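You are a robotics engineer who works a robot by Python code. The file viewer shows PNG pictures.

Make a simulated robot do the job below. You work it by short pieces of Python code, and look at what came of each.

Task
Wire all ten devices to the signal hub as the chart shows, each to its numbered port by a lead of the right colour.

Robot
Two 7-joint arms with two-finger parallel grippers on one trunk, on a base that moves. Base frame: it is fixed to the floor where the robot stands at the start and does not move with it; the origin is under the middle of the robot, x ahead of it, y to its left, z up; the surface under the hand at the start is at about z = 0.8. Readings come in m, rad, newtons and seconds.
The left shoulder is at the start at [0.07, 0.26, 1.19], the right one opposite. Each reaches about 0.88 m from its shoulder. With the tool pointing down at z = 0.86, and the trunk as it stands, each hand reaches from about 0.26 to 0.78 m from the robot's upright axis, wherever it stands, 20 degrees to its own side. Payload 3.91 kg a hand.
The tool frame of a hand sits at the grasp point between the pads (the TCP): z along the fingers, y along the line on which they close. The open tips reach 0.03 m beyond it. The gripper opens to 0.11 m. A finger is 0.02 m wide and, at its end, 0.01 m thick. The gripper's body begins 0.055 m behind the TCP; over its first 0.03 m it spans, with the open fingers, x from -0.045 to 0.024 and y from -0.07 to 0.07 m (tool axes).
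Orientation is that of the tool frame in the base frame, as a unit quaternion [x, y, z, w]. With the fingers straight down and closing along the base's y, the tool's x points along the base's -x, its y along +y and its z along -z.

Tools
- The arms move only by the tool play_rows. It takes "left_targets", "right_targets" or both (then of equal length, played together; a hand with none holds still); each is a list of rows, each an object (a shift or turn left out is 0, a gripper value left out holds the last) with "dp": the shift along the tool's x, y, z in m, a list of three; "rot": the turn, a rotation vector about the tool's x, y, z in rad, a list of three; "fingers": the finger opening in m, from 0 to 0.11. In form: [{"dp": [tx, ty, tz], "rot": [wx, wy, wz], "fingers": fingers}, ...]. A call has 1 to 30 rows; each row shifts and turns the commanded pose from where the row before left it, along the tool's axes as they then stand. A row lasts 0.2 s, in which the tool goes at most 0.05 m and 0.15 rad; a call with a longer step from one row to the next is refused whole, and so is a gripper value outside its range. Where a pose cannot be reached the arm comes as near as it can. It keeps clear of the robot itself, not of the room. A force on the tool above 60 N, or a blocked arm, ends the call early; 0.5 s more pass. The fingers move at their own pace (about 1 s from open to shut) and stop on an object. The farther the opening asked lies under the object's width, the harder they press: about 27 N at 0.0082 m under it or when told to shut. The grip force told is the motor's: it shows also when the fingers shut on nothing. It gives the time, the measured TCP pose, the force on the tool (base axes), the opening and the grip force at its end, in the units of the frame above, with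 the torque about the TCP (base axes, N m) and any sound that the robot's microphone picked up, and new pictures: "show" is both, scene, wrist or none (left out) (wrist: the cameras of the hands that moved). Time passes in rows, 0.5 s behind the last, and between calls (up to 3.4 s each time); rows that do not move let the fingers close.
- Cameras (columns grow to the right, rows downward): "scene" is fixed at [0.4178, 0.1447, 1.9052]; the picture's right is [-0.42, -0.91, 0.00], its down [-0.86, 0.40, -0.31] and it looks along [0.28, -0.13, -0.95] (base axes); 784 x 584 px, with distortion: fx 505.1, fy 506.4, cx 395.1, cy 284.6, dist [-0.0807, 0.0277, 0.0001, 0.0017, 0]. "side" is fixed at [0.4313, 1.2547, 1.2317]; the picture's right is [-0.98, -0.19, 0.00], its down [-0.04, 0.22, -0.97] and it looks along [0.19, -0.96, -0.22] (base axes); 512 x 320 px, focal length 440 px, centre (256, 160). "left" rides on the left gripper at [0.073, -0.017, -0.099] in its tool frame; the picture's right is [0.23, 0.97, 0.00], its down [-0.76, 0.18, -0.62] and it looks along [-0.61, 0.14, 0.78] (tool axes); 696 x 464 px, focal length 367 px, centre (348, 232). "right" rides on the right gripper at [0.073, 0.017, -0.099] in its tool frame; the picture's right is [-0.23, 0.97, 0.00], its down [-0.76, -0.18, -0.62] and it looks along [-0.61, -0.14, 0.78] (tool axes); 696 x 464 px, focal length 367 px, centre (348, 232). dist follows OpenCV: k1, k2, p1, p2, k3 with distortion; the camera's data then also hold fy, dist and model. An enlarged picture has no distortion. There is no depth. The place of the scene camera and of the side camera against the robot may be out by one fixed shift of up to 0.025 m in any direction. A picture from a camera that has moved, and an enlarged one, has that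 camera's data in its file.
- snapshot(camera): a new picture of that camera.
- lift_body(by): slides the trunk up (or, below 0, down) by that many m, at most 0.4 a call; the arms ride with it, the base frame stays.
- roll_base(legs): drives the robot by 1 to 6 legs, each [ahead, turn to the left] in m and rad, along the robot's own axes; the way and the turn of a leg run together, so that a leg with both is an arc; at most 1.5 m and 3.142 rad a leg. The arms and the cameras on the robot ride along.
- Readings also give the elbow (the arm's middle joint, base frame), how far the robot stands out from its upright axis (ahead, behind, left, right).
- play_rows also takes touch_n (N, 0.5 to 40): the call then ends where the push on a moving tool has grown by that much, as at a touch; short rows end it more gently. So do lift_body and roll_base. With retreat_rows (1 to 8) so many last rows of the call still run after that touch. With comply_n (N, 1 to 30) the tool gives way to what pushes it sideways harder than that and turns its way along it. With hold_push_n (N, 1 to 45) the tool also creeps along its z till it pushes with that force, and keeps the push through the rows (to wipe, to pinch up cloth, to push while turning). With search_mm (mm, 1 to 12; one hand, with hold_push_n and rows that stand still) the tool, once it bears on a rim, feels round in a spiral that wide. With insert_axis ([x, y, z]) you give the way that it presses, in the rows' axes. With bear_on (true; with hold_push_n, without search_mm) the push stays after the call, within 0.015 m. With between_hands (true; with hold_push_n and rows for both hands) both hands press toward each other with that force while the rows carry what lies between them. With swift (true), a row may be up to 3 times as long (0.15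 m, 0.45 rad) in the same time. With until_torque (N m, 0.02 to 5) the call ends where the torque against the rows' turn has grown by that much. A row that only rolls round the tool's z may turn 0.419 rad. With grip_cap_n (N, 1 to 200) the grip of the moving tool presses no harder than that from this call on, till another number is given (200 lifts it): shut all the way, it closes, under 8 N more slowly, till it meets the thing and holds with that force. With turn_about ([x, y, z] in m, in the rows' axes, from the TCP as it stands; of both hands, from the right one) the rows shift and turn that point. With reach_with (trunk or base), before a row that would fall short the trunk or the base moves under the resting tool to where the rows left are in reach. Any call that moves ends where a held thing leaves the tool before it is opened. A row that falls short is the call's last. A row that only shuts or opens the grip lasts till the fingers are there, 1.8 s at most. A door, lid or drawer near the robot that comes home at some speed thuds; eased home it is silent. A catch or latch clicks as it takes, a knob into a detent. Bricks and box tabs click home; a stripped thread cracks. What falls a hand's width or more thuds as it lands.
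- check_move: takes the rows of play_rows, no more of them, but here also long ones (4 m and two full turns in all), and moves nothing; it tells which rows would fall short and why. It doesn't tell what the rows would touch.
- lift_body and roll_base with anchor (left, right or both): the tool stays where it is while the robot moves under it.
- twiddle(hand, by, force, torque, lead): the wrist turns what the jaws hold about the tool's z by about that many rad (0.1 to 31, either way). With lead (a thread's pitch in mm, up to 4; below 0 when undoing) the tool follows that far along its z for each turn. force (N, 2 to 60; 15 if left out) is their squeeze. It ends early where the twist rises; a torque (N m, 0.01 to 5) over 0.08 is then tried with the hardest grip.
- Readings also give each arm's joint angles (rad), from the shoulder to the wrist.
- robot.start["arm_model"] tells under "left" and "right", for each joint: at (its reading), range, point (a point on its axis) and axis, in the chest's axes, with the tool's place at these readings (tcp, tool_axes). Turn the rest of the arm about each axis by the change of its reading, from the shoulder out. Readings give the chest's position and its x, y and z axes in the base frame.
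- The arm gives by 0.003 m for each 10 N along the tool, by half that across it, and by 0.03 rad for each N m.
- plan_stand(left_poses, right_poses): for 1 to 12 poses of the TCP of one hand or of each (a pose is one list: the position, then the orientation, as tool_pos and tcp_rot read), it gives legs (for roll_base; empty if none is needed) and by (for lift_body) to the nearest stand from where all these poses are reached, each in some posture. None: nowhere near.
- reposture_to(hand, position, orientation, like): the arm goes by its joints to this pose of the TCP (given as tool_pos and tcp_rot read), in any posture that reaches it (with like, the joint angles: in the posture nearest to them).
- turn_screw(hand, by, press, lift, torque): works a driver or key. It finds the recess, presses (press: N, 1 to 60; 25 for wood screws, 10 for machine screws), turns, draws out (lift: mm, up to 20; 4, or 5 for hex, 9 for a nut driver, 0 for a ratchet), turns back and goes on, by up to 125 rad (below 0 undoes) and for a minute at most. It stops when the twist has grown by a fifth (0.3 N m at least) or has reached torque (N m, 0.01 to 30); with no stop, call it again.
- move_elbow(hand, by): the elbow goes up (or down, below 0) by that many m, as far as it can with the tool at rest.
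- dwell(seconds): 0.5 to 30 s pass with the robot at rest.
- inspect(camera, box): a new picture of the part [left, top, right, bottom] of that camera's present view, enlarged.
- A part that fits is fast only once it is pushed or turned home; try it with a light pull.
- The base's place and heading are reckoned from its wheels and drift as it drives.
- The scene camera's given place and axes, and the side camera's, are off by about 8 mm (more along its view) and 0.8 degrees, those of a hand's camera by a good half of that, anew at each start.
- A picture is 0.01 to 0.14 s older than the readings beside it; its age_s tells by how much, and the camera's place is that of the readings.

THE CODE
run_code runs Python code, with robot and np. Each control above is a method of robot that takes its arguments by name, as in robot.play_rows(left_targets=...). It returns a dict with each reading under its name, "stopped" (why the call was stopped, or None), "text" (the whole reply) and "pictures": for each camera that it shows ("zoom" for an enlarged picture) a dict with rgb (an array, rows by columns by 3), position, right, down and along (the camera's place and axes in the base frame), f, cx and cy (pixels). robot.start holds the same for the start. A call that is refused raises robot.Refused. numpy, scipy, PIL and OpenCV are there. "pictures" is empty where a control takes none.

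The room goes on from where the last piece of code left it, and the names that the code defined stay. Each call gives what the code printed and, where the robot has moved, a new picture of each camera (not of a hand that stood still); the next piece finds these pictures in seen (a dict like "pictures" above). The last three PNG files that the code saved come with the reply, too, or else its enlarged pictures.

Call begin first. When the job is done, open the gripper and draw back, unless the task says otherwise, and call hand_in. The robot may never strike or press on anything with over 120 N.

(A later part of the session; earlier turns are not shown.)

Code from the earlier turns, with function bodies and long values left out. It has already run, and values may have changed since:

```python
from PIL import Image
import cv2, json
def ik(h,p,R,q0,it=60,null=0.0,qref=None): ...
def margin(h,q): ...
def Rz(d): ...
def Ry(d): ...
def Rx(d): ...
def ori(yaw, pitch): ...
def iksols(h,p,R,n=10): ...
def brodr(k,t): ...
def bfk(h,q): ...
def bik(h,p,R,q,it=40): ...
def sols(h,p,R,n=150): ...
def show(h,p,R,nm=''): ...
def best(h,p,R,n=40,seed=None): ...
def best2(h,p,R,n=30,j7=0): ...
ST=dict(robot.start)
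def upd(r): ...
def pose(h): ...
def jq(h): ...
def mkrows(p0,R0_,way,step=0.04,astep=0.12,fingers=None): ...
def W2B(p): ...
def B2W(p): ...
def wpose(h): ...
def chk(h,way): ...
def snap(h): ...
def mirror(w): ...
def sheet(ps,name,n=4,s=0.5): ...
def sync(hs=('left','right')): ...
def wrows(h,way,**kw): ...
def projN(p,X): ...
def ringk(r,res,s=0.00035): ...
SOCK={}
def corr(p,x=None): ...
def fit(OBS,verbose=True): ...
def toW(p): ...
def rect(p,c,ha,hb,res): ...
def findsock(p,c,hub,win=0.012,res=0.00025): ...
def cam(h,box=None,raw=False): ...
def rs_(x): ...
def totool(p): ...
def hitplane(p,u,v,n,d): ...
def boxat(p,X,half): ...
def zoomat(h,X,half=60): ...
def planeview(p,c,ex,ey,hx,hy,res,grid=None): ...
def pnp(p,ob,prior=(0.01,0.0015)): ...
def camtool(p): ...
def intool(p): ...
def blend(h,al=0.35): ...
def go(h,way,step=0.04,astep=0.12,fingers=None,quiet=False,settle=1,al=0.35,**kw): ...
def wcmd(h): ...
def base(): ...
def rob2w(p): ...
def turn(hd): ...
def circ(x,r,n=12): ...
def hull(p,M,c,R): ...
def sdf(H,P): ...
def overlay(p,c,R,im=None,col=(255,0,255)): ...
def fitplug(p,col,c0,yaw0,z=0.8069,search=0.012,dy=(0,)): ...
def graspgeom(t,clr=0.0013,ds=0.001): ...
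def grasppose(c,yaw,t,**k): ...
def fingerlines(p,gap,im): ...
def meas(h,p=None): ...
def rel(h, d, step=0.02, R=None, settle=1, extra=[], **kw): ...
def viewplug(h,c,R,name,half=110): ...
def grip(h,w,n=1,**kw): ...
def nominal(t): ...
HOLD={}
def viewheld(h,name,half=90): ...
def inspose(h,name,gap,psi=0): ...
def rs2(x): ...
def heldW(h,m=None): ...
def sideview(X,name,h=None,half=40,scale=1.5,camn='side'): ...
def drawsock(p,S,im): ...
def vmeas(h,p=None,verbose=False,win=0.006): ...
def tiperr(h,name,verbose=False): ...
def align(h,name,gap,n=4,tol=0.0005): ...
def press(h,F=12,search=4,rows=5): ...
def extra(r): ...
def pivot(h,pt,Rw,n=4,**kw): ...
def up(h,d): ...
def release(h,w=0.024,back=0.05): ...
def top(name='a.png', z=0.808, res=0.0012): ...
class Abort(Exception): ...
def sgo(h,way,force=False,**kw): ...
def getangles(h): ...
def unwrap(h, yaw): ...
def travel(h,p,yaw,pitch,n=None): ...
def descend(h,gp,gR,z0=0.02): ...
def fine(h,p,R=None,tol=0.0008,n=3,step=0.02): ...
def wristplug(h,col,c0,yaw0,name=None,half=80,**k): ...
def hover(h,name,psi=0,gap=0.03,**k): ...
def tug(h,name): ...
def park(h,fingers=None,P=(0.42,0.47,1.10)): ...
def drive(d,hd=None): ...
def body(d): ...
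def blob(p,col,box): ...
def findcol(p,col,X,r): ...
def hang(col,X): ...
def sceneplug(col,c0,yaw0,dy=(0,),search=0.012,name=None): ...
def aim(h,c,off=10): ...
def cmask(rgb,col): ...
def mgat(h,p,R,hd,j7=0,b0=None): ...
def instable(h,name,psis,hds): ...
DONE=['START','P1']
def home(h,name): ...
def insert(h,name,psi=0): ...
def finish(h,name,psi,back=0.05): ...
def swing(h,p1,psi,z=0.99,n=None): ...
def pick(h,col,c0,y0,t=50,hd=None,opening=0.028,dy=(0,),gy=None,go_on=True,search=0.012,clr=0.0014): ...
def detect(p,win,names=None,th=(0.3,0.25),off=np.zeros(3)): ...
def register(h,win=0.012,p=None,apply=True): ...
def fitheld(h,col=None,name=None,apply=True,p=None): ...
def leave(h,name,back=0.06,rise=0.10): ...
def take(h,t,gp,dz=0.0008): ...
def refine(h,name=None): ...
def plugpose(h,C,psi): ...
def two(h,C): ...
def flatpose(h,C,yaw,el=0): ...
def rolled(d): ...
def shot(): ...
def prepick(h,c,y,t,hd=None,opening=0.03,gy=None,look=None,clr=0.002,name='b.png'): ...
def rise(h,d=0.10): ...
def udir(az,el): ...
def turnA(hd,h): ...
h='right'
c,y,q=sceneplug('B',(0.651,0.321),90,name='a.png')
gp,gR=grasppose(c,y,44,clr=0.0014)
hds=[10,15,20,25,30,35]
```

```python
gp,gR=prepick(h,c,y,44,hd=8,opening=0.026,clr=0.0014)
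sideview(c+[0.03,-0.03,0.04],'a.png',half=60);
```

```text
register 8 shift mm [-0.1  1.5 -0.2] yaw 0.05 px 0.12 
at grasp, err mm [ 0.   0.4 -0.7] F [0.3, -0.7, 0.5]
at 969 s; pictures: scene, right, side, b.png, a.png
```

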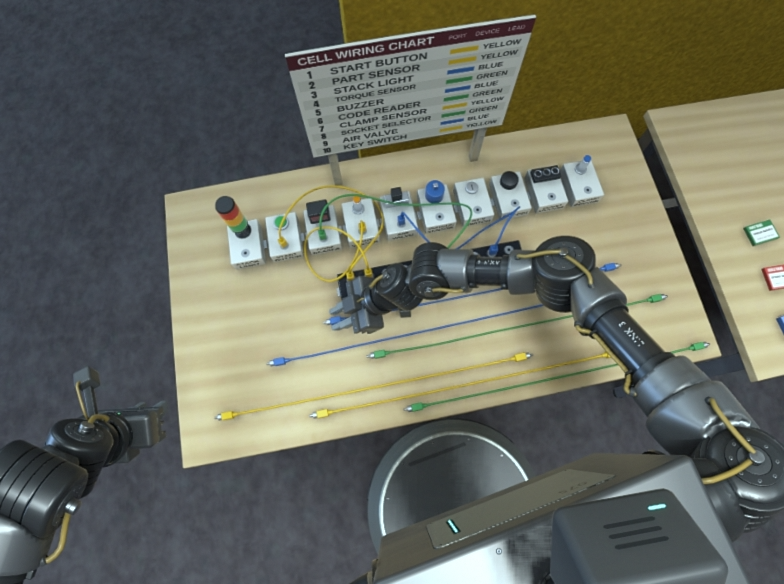

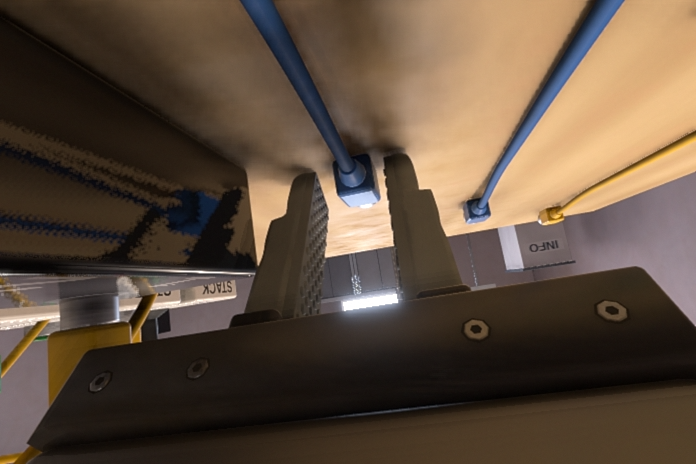

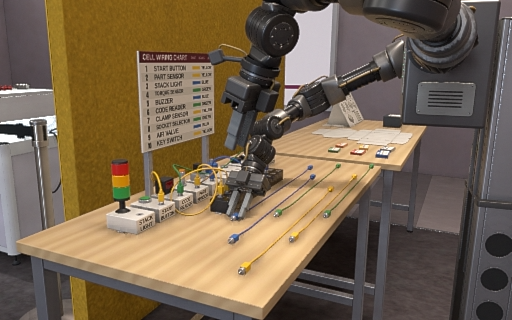

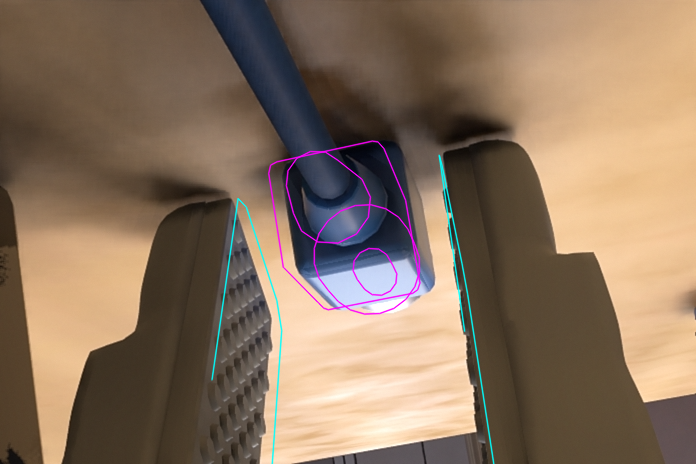

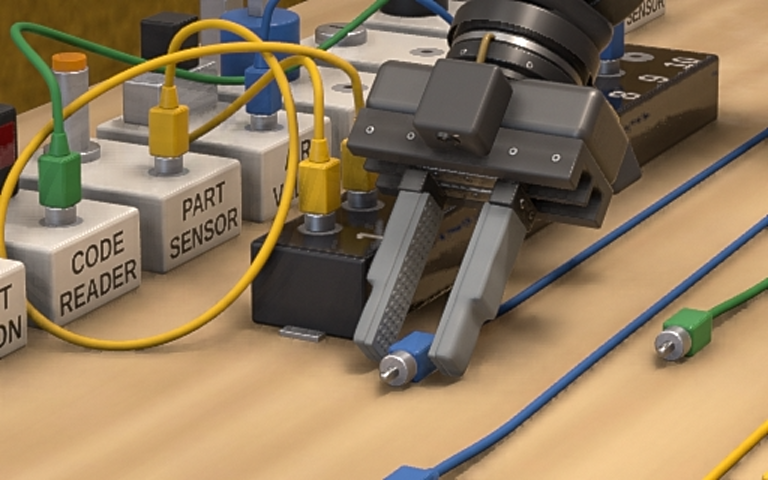

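```python
take(h,44,gp)
swing(h,[0.655,0.20],8,z=0.945)
register(h,win=0.012)
refine(h,'a.png')
hover(h,'P3',8,0.012)
sideview(heldW(h)[0],'b.png',h,half=30);
print(tiperr(h,'P3',True))
```

```text
grip 0.0138 27.1 [0.0, 0.2, 1.8]
lifted 0.0138 [-0.3, 0.0, -0.4]
swung [0.6588 0.1985 0.9472] [-0.8, 0.0, -0.1]
register 5 shift mm [ 0.7 -0.9 -0.2] yaw 0.01 px 0.04 
held fit dy -0.30 dz 0.95 pitch -0.3 scores 0.46 0.54 
vmeas ['P4', 'P5'] [0.2 0.2 1. ] [-0.   -0.   -0.01]
(array([ 0.0012, -0.0025,  0.0118]), array([-0.0017,  0.0007, -1.    ]))
at 980 s; pictures: scene, right, side, a.png, b.png
```

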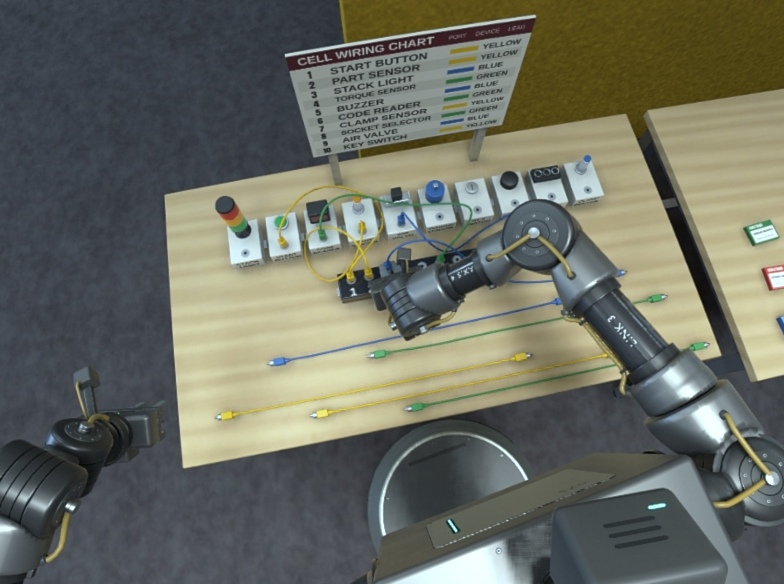

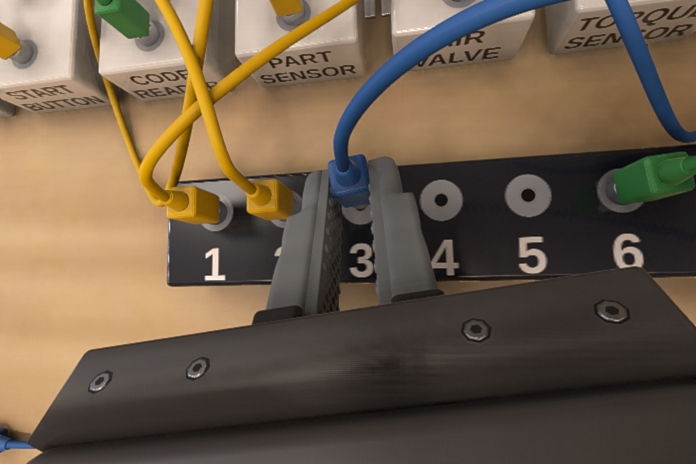

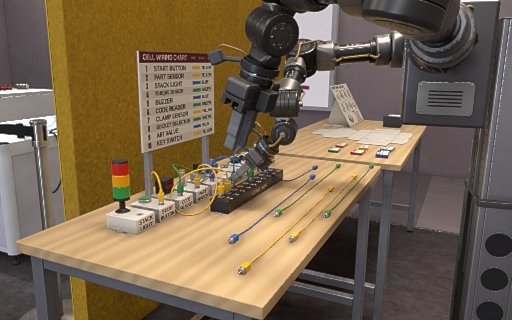

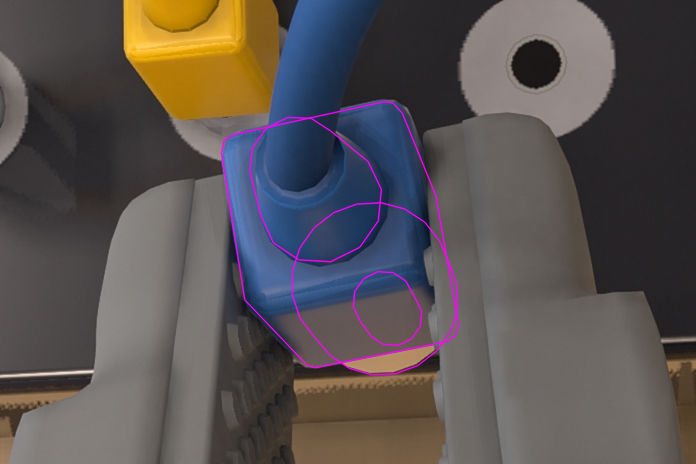

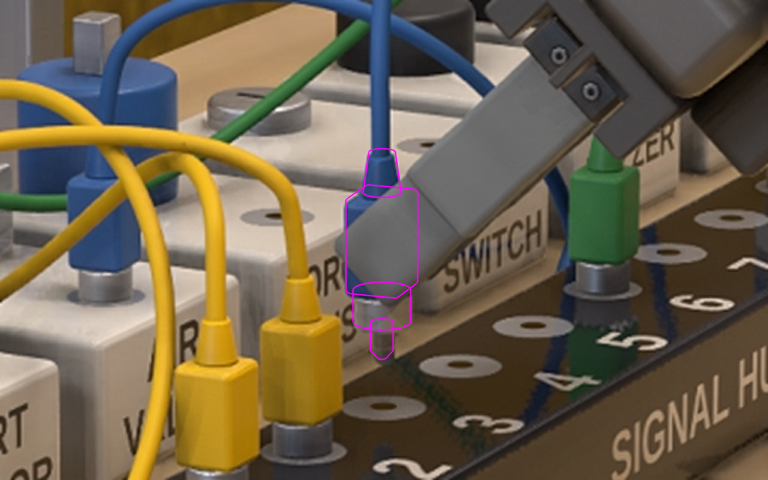

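```python
finish(h,'P3',8)
park(h);top();print(DONE)
```

```text
vmeas ['P4', 'P5'] [ 0.9 -1.6  0.1] [-0.   -0.   -0.03]
tip-sock mm [-0.24  0.39  3.44] axis [-0.     0.002 -1.   ]
pre-push [ 0.1 -0.2 -2.7] [ 0.007  0.001 -1.   ] [0.3, -1.3, 7.1] 
push 16 [-0.  -0.1 -7.6] [ 0.016  0.002 -1.   ] [-1.1, -1.3, 15.7] heard: snap
tug [-2.88, -0.93, -3.83] tip [-0.1 -0.1 -7.4] 
released 0.0238 [-0.1, 0.5, 0.2] 
clear [-0.7, 0.2, 0.3] 
['START', 'P1', 'P9', 'AIR', 'PART', 'P2', 'CODE', 'P6', 'P3']
at 1001 s; pictures: scene, right, side, a.png
```

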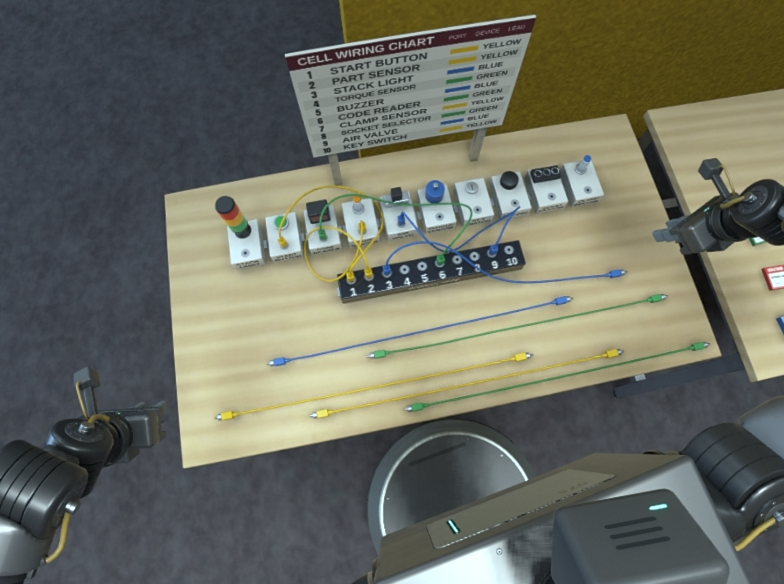

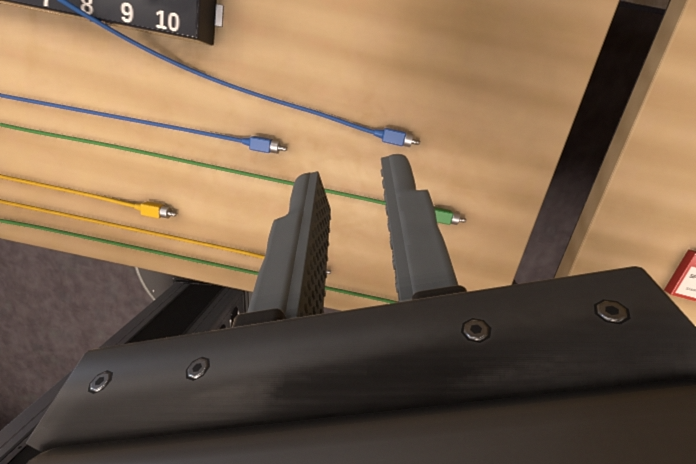

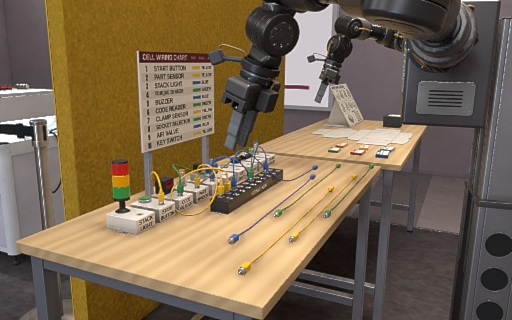

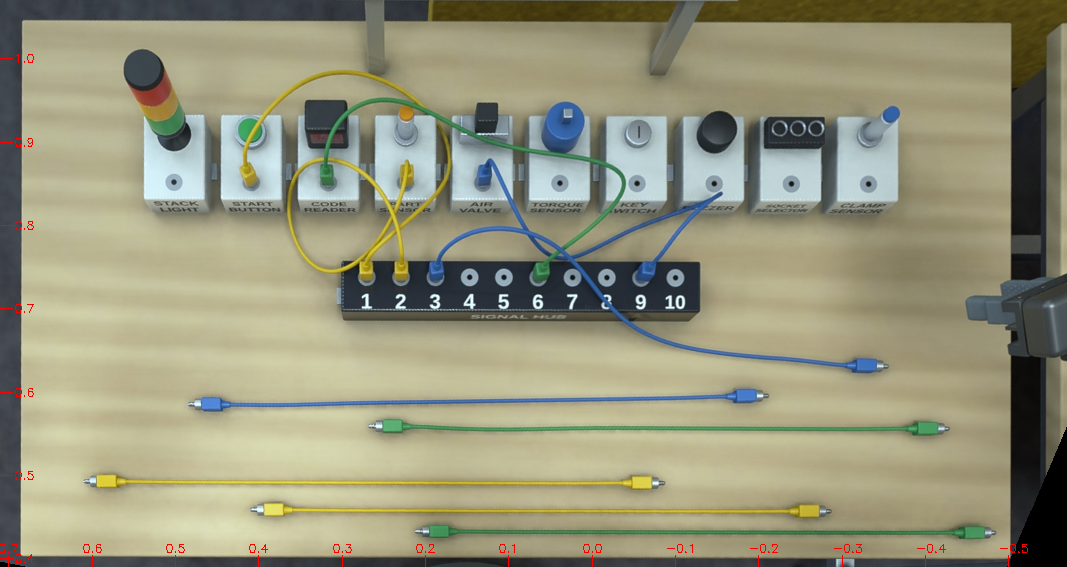

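```python
h='left'
c,y=pick(h,'B',(0.632,-0.326),-92,t=50,hd=-45,opening=0.028)
```

```text
plug [ 0.6316 -0.3271  0.8076] -91.3 0.99
base (array([0.1318, 0.0998]), np.float64(-45.31631905802572))
register 6 shift mm [-3.4 -5.2  0. ] yaw -0.62 px 0.02 
at grasp, err mm [ 0.5 -0.3 -0.8] F [-0.2, -0.2, 0.1]
grip 0.0141 27.1 [-0.3, 0.7, 0.2]
lifted 0.0141 [0.0, -0.5, -0.4]
at 1019 s; pictures: scene, right, left, side, a.png, b.png
```

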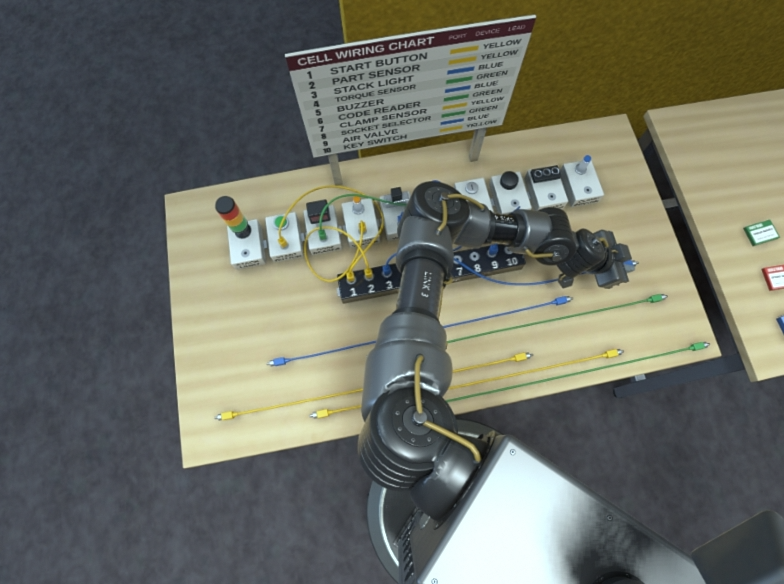

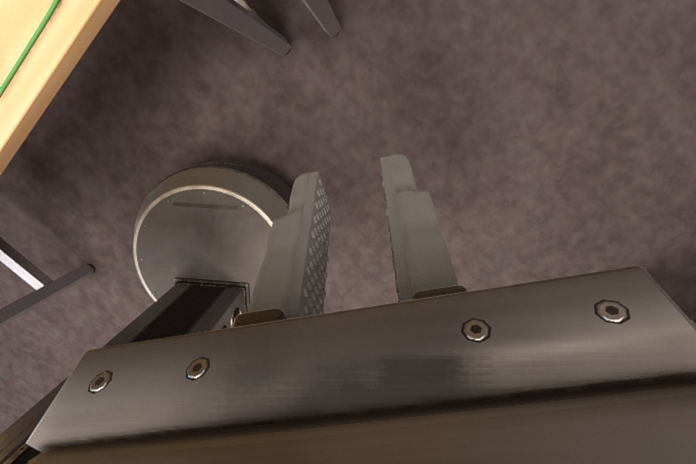

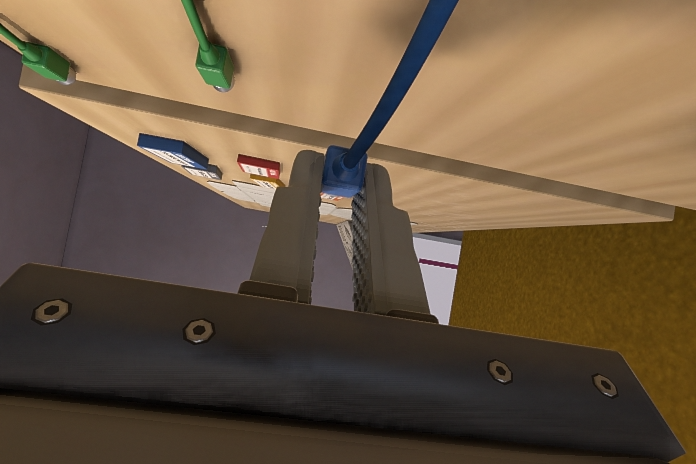

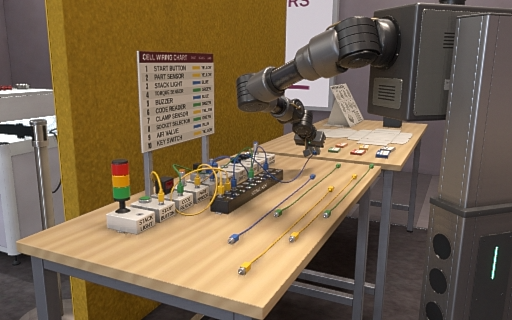

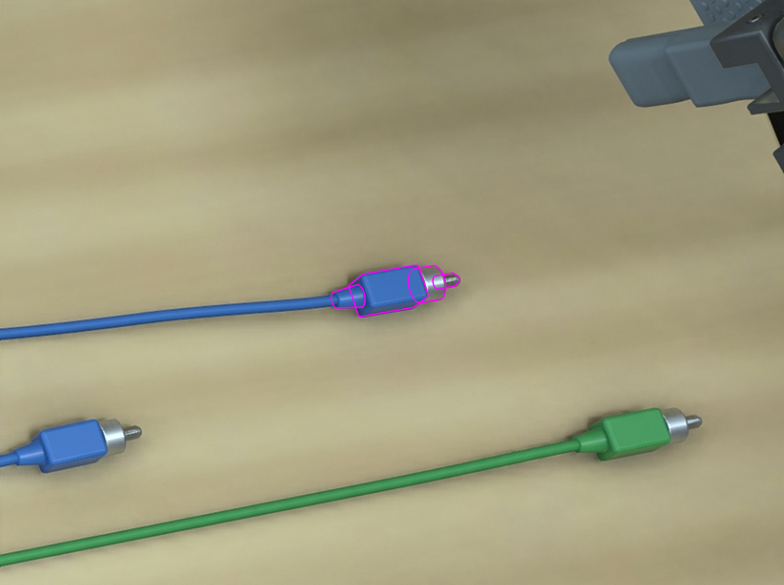

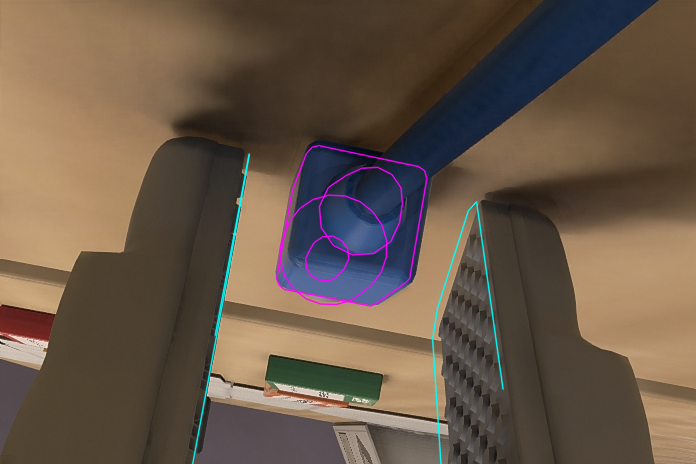

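```python
def carry(h,Wp,step=0.025,astep=0.1,**k):
    way=[flatpose(h,C,yw,el) for C,yw,el in Wp]
    r=sgo(h,way,step=step,astep=astep,**k);print('carried',heldW(h,wpose(h))[0].round(3),ST[h+'_force'],'mg %.2f'%margin(h,jq(h)));return r
Wp=[((0.60,-0.28,0.98),262,-5),((0.54,-0.15,1.02),240,-15),((0.52,0.02,1.02),210,-25)]
print([[round(float(mgat(h,*flatpose(h,C,yw,el),hd,-.3)),2) for C,yw,el in Wp] for hd in(-45,-20,0)])
carry(h,Wp)
turnA(-5,h)
sideview(np.array([0.66,0.1,0.92]),'a.png',half=80);
```

```text
[[0.7, 0.34, 0.03], [0.37, 0.57, 0.46], [-1.0, 0.12, 0.36]]
carried [0.523 0.02  1.021] [0.3, -0.2, -0.5] mg 0.00
base (array([0.1358, 0.0969]), np.float64(-6.114437310744824)) None [0.5272 0.0171 1.0456]
at 1030 s; pictures: scene, right, left, side, a.png
```

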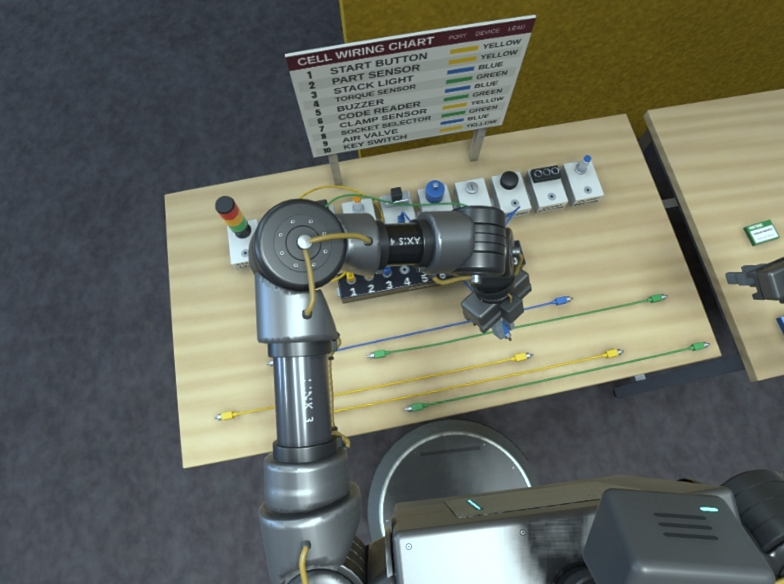

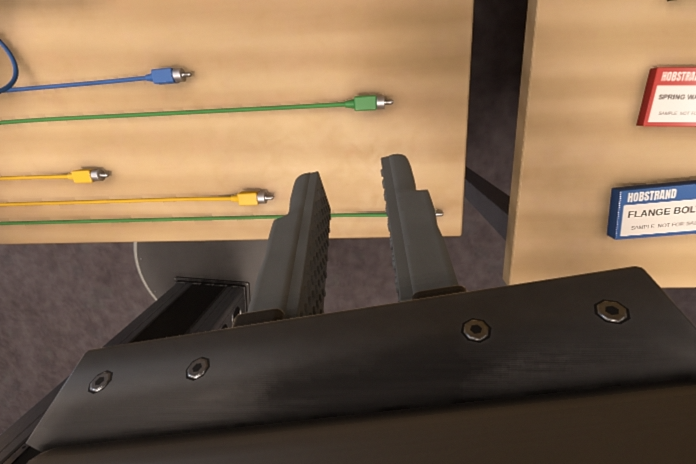

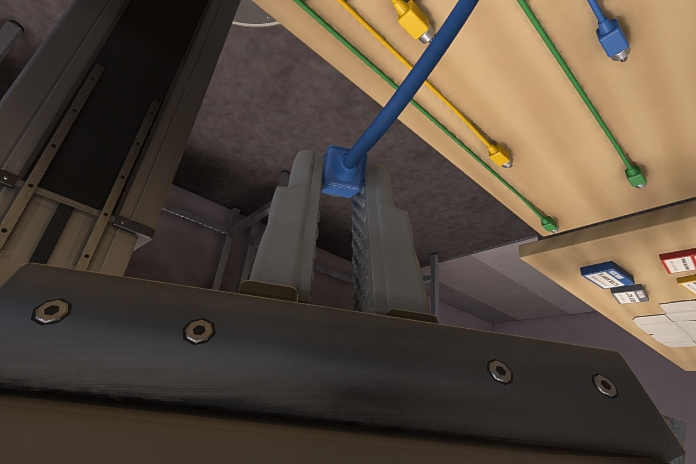

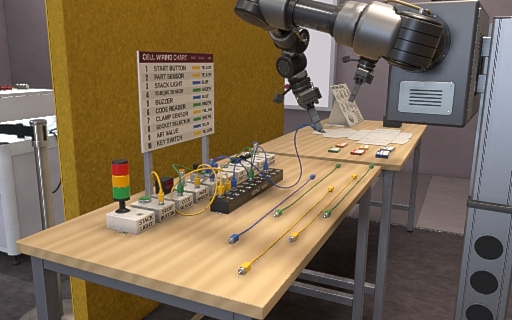

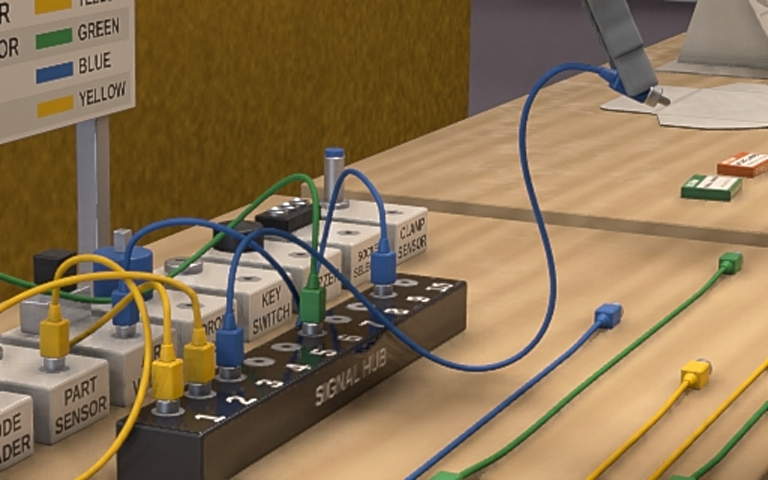

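```python
Wp=[((0.54,0.18,1.02),190,-30),((0.57,0.33,1.02),175,-35)]
print([[round(float(mgat(h,*flatpose(h,C,yw,el),hd,-.3)),2) for C,yw,el in Wp] for hd in(-6,22)])
carry(h,Wp)
turnA(22,h)
Wp=[((0.63,0.52,1.0),160,-40),((0.72,0.66,0.98),160,-55)]
print([[round(float(mgat(h,*flatpose(h,C,yw,el),hd,-.3)),2) for C,yw,el in Wp] for hd in(22,30)])
carry(h,Wp)
instable(h,'STACK',[-30,-15,0,15],[10,15,22,30])
```

```text
[[0.46, 0.29], [0.14, 0.33]]
carried [0.569 0.331 1.021] [-0.1, 0.3, -0.3] mg 0.30
base (array([0.1326, 0.0997]), np.float64(21.674015753100104)) None [0.5738 0.3252 1.0485]
[[0.22, -1.0], [0.14, -1.0]]
CHECK left hand would fall short: row 4 (row 4: joint 3 at its end (1 is at the shoulder); short by 0.034 m and 0.052 rad; another posture of the arm reaches the last pose; with reach_with the robot looks for a place from which the rows are in reach)
Traceback (most recent call last):
  File "code114", line 7, in <module>
    carry(h,Wp)
    ~~~~~^^^^^^
  File "code113", line 3, in carry
    r=sgo(h,way,step=step,astep=astep,**k);print('carried',heldW(h,wpose(h))[0].round(3),ST[h+'_force'],'mg %.2f'%margin(h,jq(h)));return r
  File "code31", line 6, in sgo
    if not force: raise Abort('reach')
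                  ^^^^^^^^^^^^^^^^^^^^
Abort: reach
at 1039 s; pictures: scene, right, left, side
```

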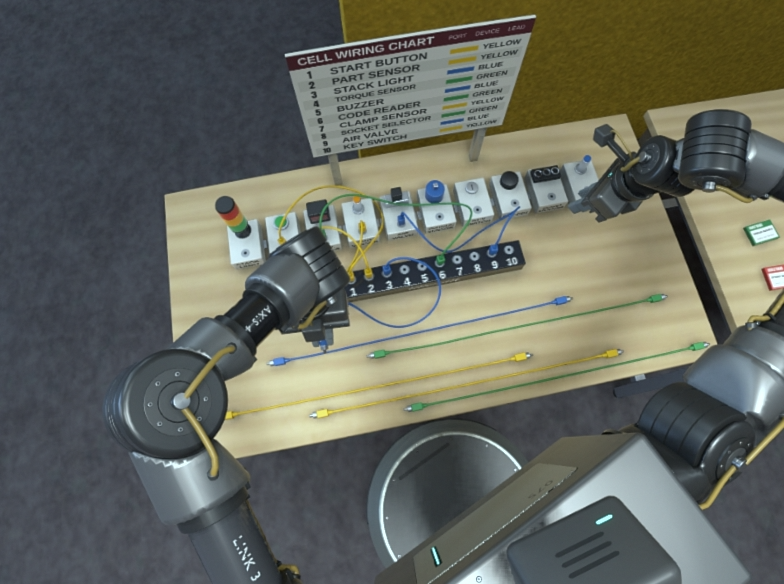

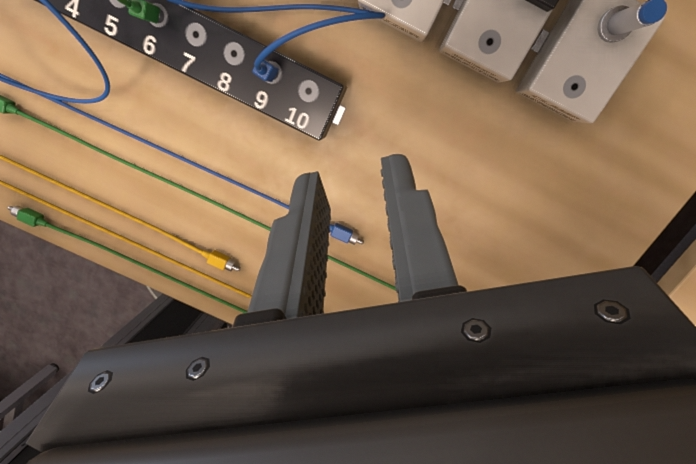

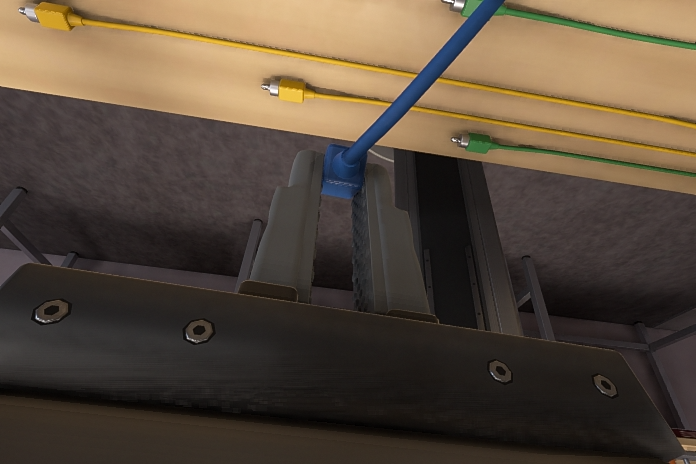

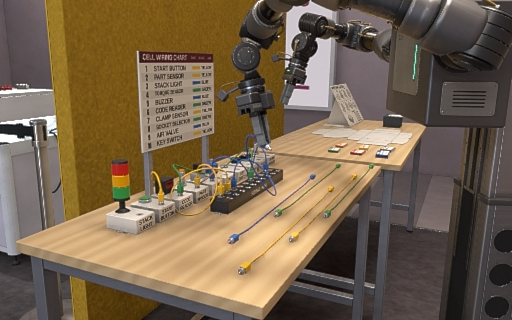

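```python
register('right',win=0.016)
Wp=[((0.63,0.50,0.99),172,-55),((0.69,0.67,0.96),190,-85)]
print([[round(float(mgat(h,*flatpose(h,C,yw,el),hd,-.3)),2) for C,yw,el in Wp] for hd in(22,30)])
instable(h,'STACK',[-30,-15,0,15],[10,15,22,30])
carry(h,Wp)
top();
```

```text
register 5 shift mm [ 5.3 10.9 -0.7] yaw 1.07 px 0.02 
[[0.4, 0.71], [0.41, 0.7]]
STACK hd [10, 15, 22, 30]
 psi -30 [0.86, 0.7, 0.28, -1.0]
 psi -15 [0.92, 0.81, 0.54, -1.0]
 psi 0 [0.9, 0.8, 0.56, 0.08]
 psi 15 [0.8, 0.74, 0.52, 0.14]
carried [0.69 0.67 0.96] [0.0, 0.2, -1.0] mg 0.43
at 1043 s; pictures: scene, left, side, a.png
```

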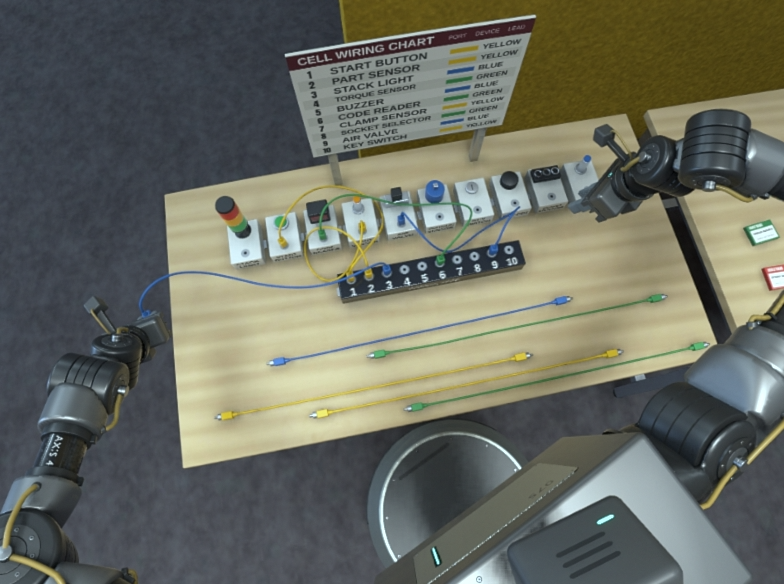

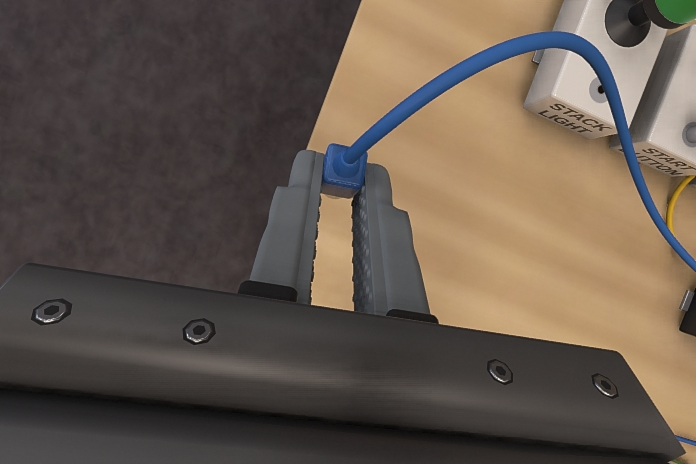

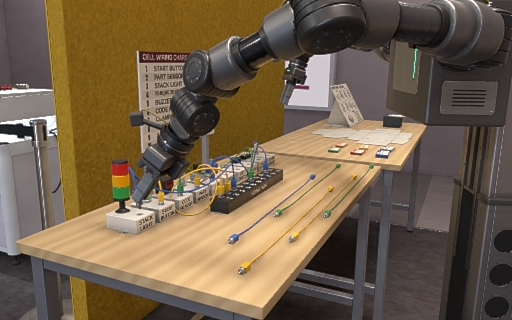

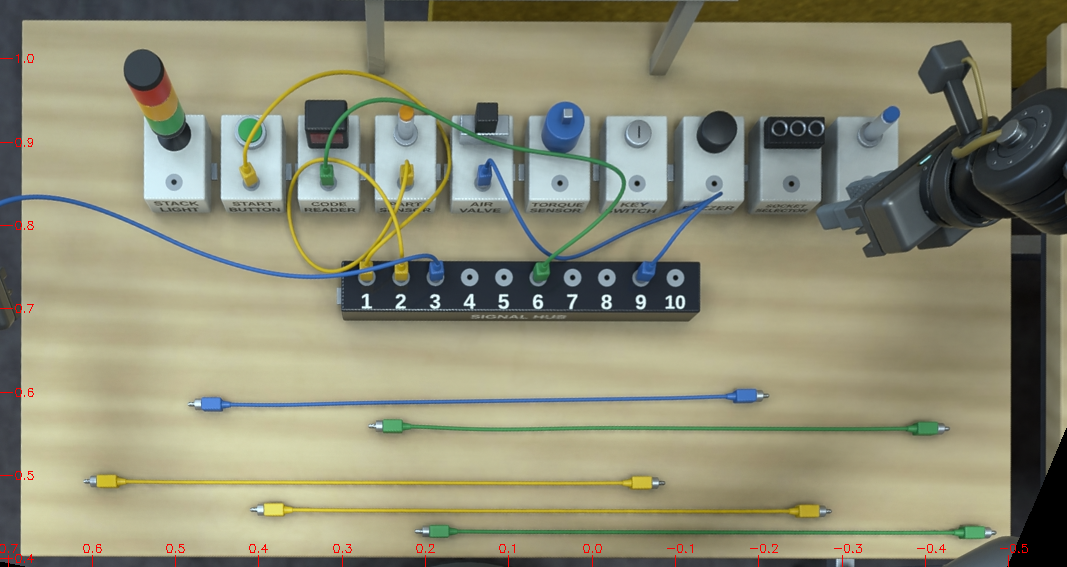

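```python
sgo(h,[plugpose(h,(0.75,0.56,0.94),0),plugpose(h,(0.785,0.50,0.925),0)],step=0.02,astep=0.08)
register(h,win=0.008)
refine(h,'a.png')
print(tiperr(h,'STACK',True))
sideview(heldW(h)[0],'b.png',h,half=50);
```

```text
register ['STACK'] shift mm [ 0.8 -2.1  0. ] yaw -0.01 px 0.00 
held fit dy 0.31 dz -0.75 pitch -5.1 scores 0.52 0.59 
vmeas ['STACK'] [0. 0. 0.] [ 0. -0.  0.]
(array([-0.0538,  0.0041,  0.0546]), array([-0.0675,  0.003 , -0.9977]))
at 1046 s; pictures: scene, left, side, a.png, b.png
```

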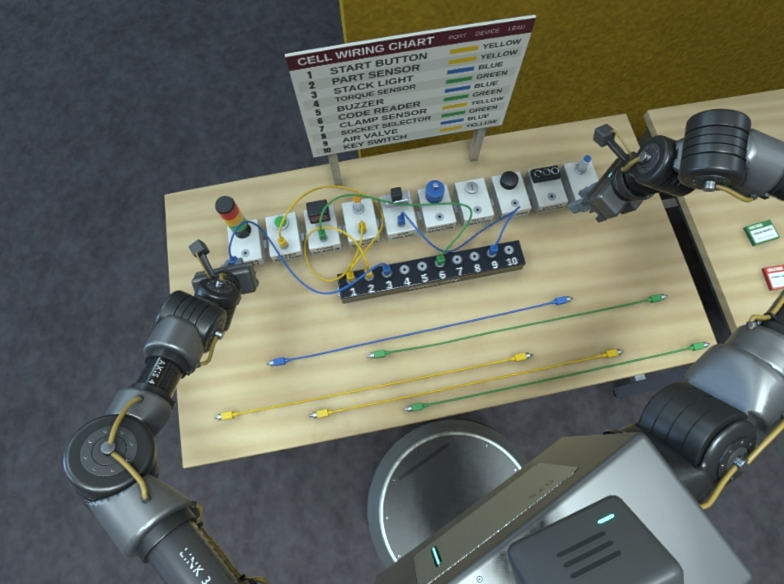

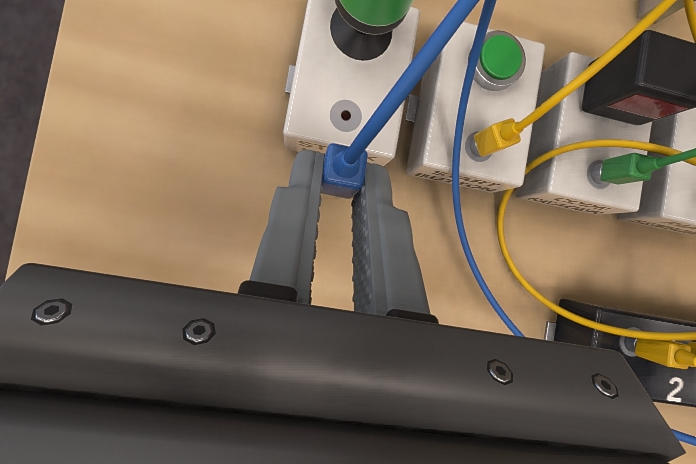

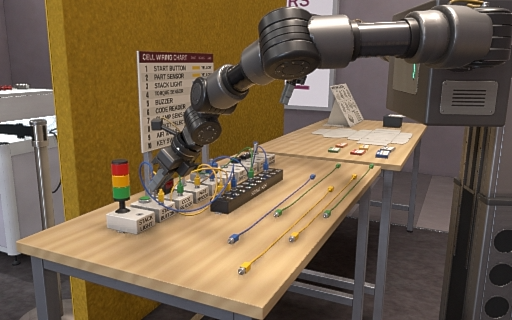

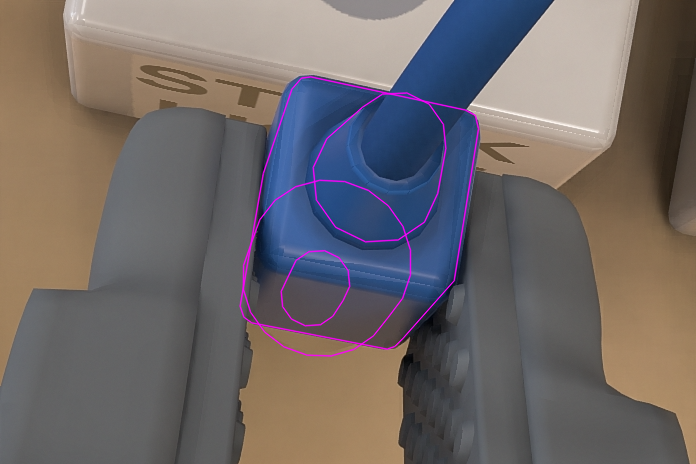

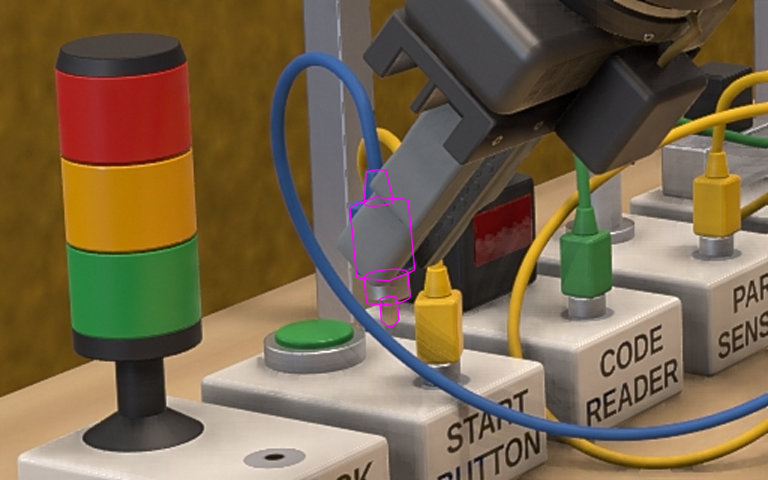

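```python
hover(h,'STACK',0,0.012)
print(tiperr(h,'STACK',True),ST[h+'_force'])
sideview(heldW(h)[0],'b.png',h,half=30);
```

```text
vmeas: no sockets
(array([ 0.    , -0.0006,  0.0102]), array([ 0.    ,  0.0003, -1.    ])) [-0.8, 0.6, -0.6]
at 1047 s; pictures: scene, left, side, b.png
```

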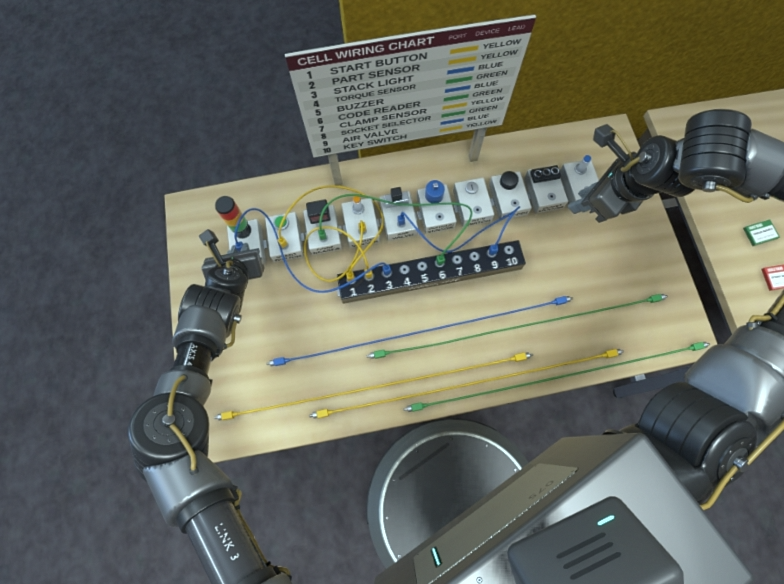

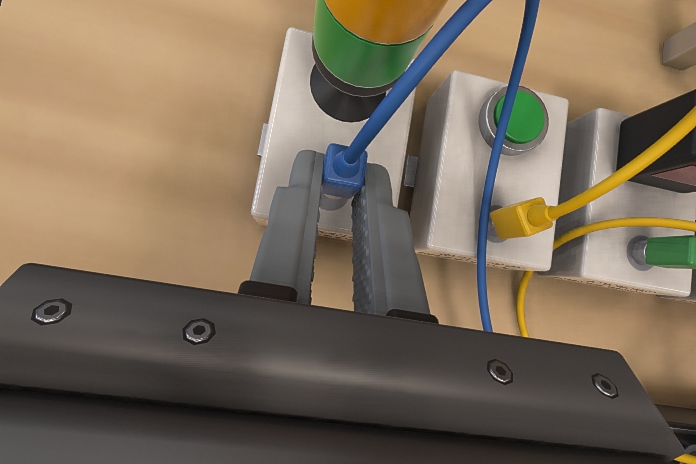

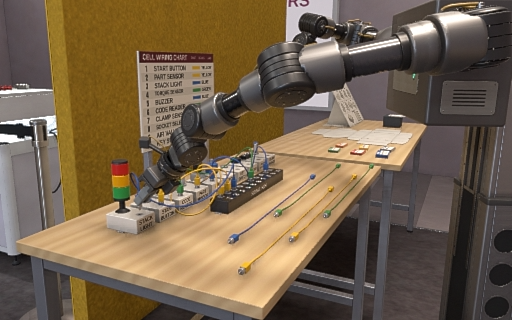

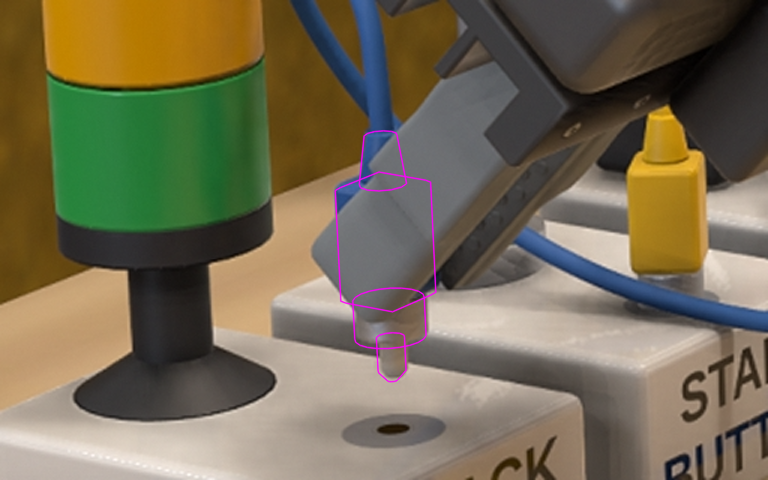

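```python
def ringview(h,name,fn='a.png',half=55,r=0.0105):
    p=zoomat(h,SOCK[name]+[0,0,0.004],half);im=overlay(p,*heldW(h))
    t=np.linspace(0,2*np.pi,60)
    for rr in(r,0.0033):
        P=SOCK[name]+np.c_[rr*np.cos(t),rr*np.sin(t),0*t]
        cv2.polylines(im,[np.round((projN(p,P)[0]-.5)*16).astype(np.int32)],False,(255,0,0),1,cv2.LINE_AA,4)
    Image.fromarray(im).save(fn)
ringview(h,'STACK')
```

```text
at 1047 s; pictures: a.png
```

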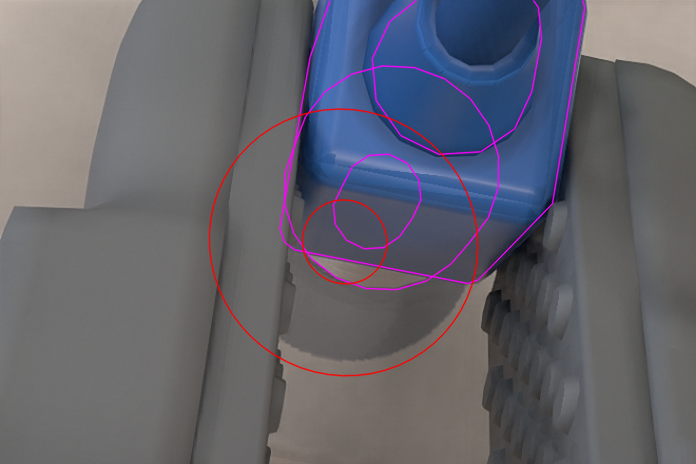

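```python
ok,e=insert(h,'STACK',0)
assert ok
leave(h,'STACK',back=0.06,rise=0)
sideview(SOCK['STACK']+[-0.03,0,0.05],'b.png',half=60);
```

```text
vmeas: no sockets
tip-sock mm [-0.05  0.27  4.9 ] axis [-0.001 -0.001 -1.   ]
pre-push [ 1.2 -1.5 -4.8] [ 0.011 -0.002 -1.   ] [-1.0, -0.8, 8.2] 
push 16 [  0.8  -0.8 -10. ] [ 0.016 -0.002 -1.   ] [-0.9, 0.2, 15.7] heard: snap
tug [1.57, -2.7, -2.86] tip [  0.6  -1.3 -10.6] 
released 0.0241 [-0.4, 0.5, 0.2]
at 1060 s; pictures: scene, left, side, b.png
```

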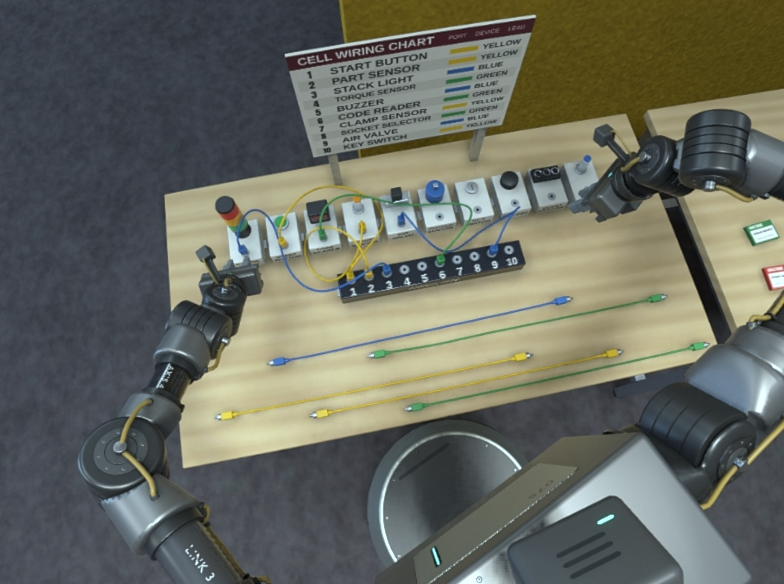

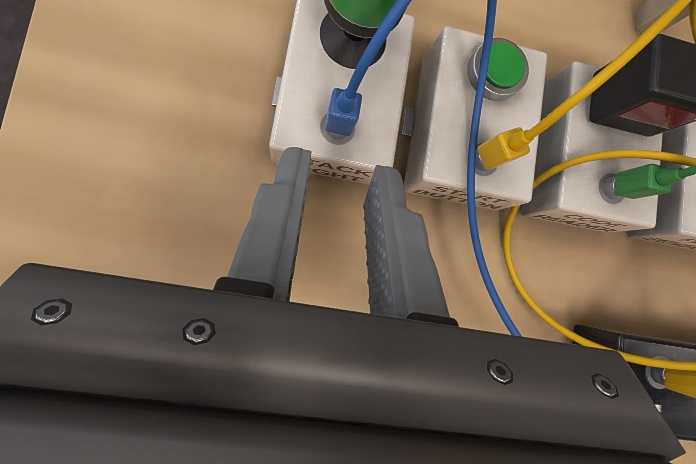

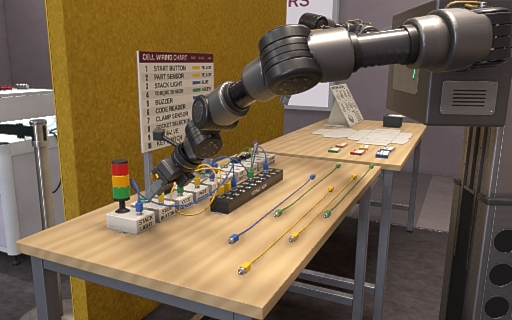

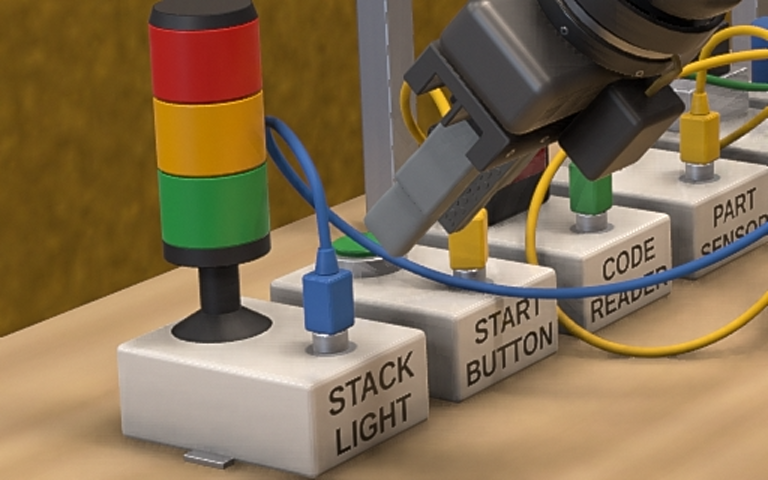

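```python
rise(h);park(h)
h='right'
c,y=pick(h,'G',(0.559,0.24),90,t=50,hd=10,opening=0.028)
```

```text
plug [0.5588 0.2388 0.8076] 89.0 1.0
base (array([0.1333, 0.0974]), np.float64(10.129895733537374))
register 8 shift mm [-1.3 -2.   1.3] yaw -0.07 px 0.07 
at grasp, err mm [-0.2 -0.2  0.5] F [0.2, -0.5, -0.1]
grip 0.0139 27.1 [-0.7, 0.3, -0.2]
lifted 0.0139 [-0.6, 0.0, 0.9]
at 1084 s; pictures: scene, right, left, side, a.png, b.png
```

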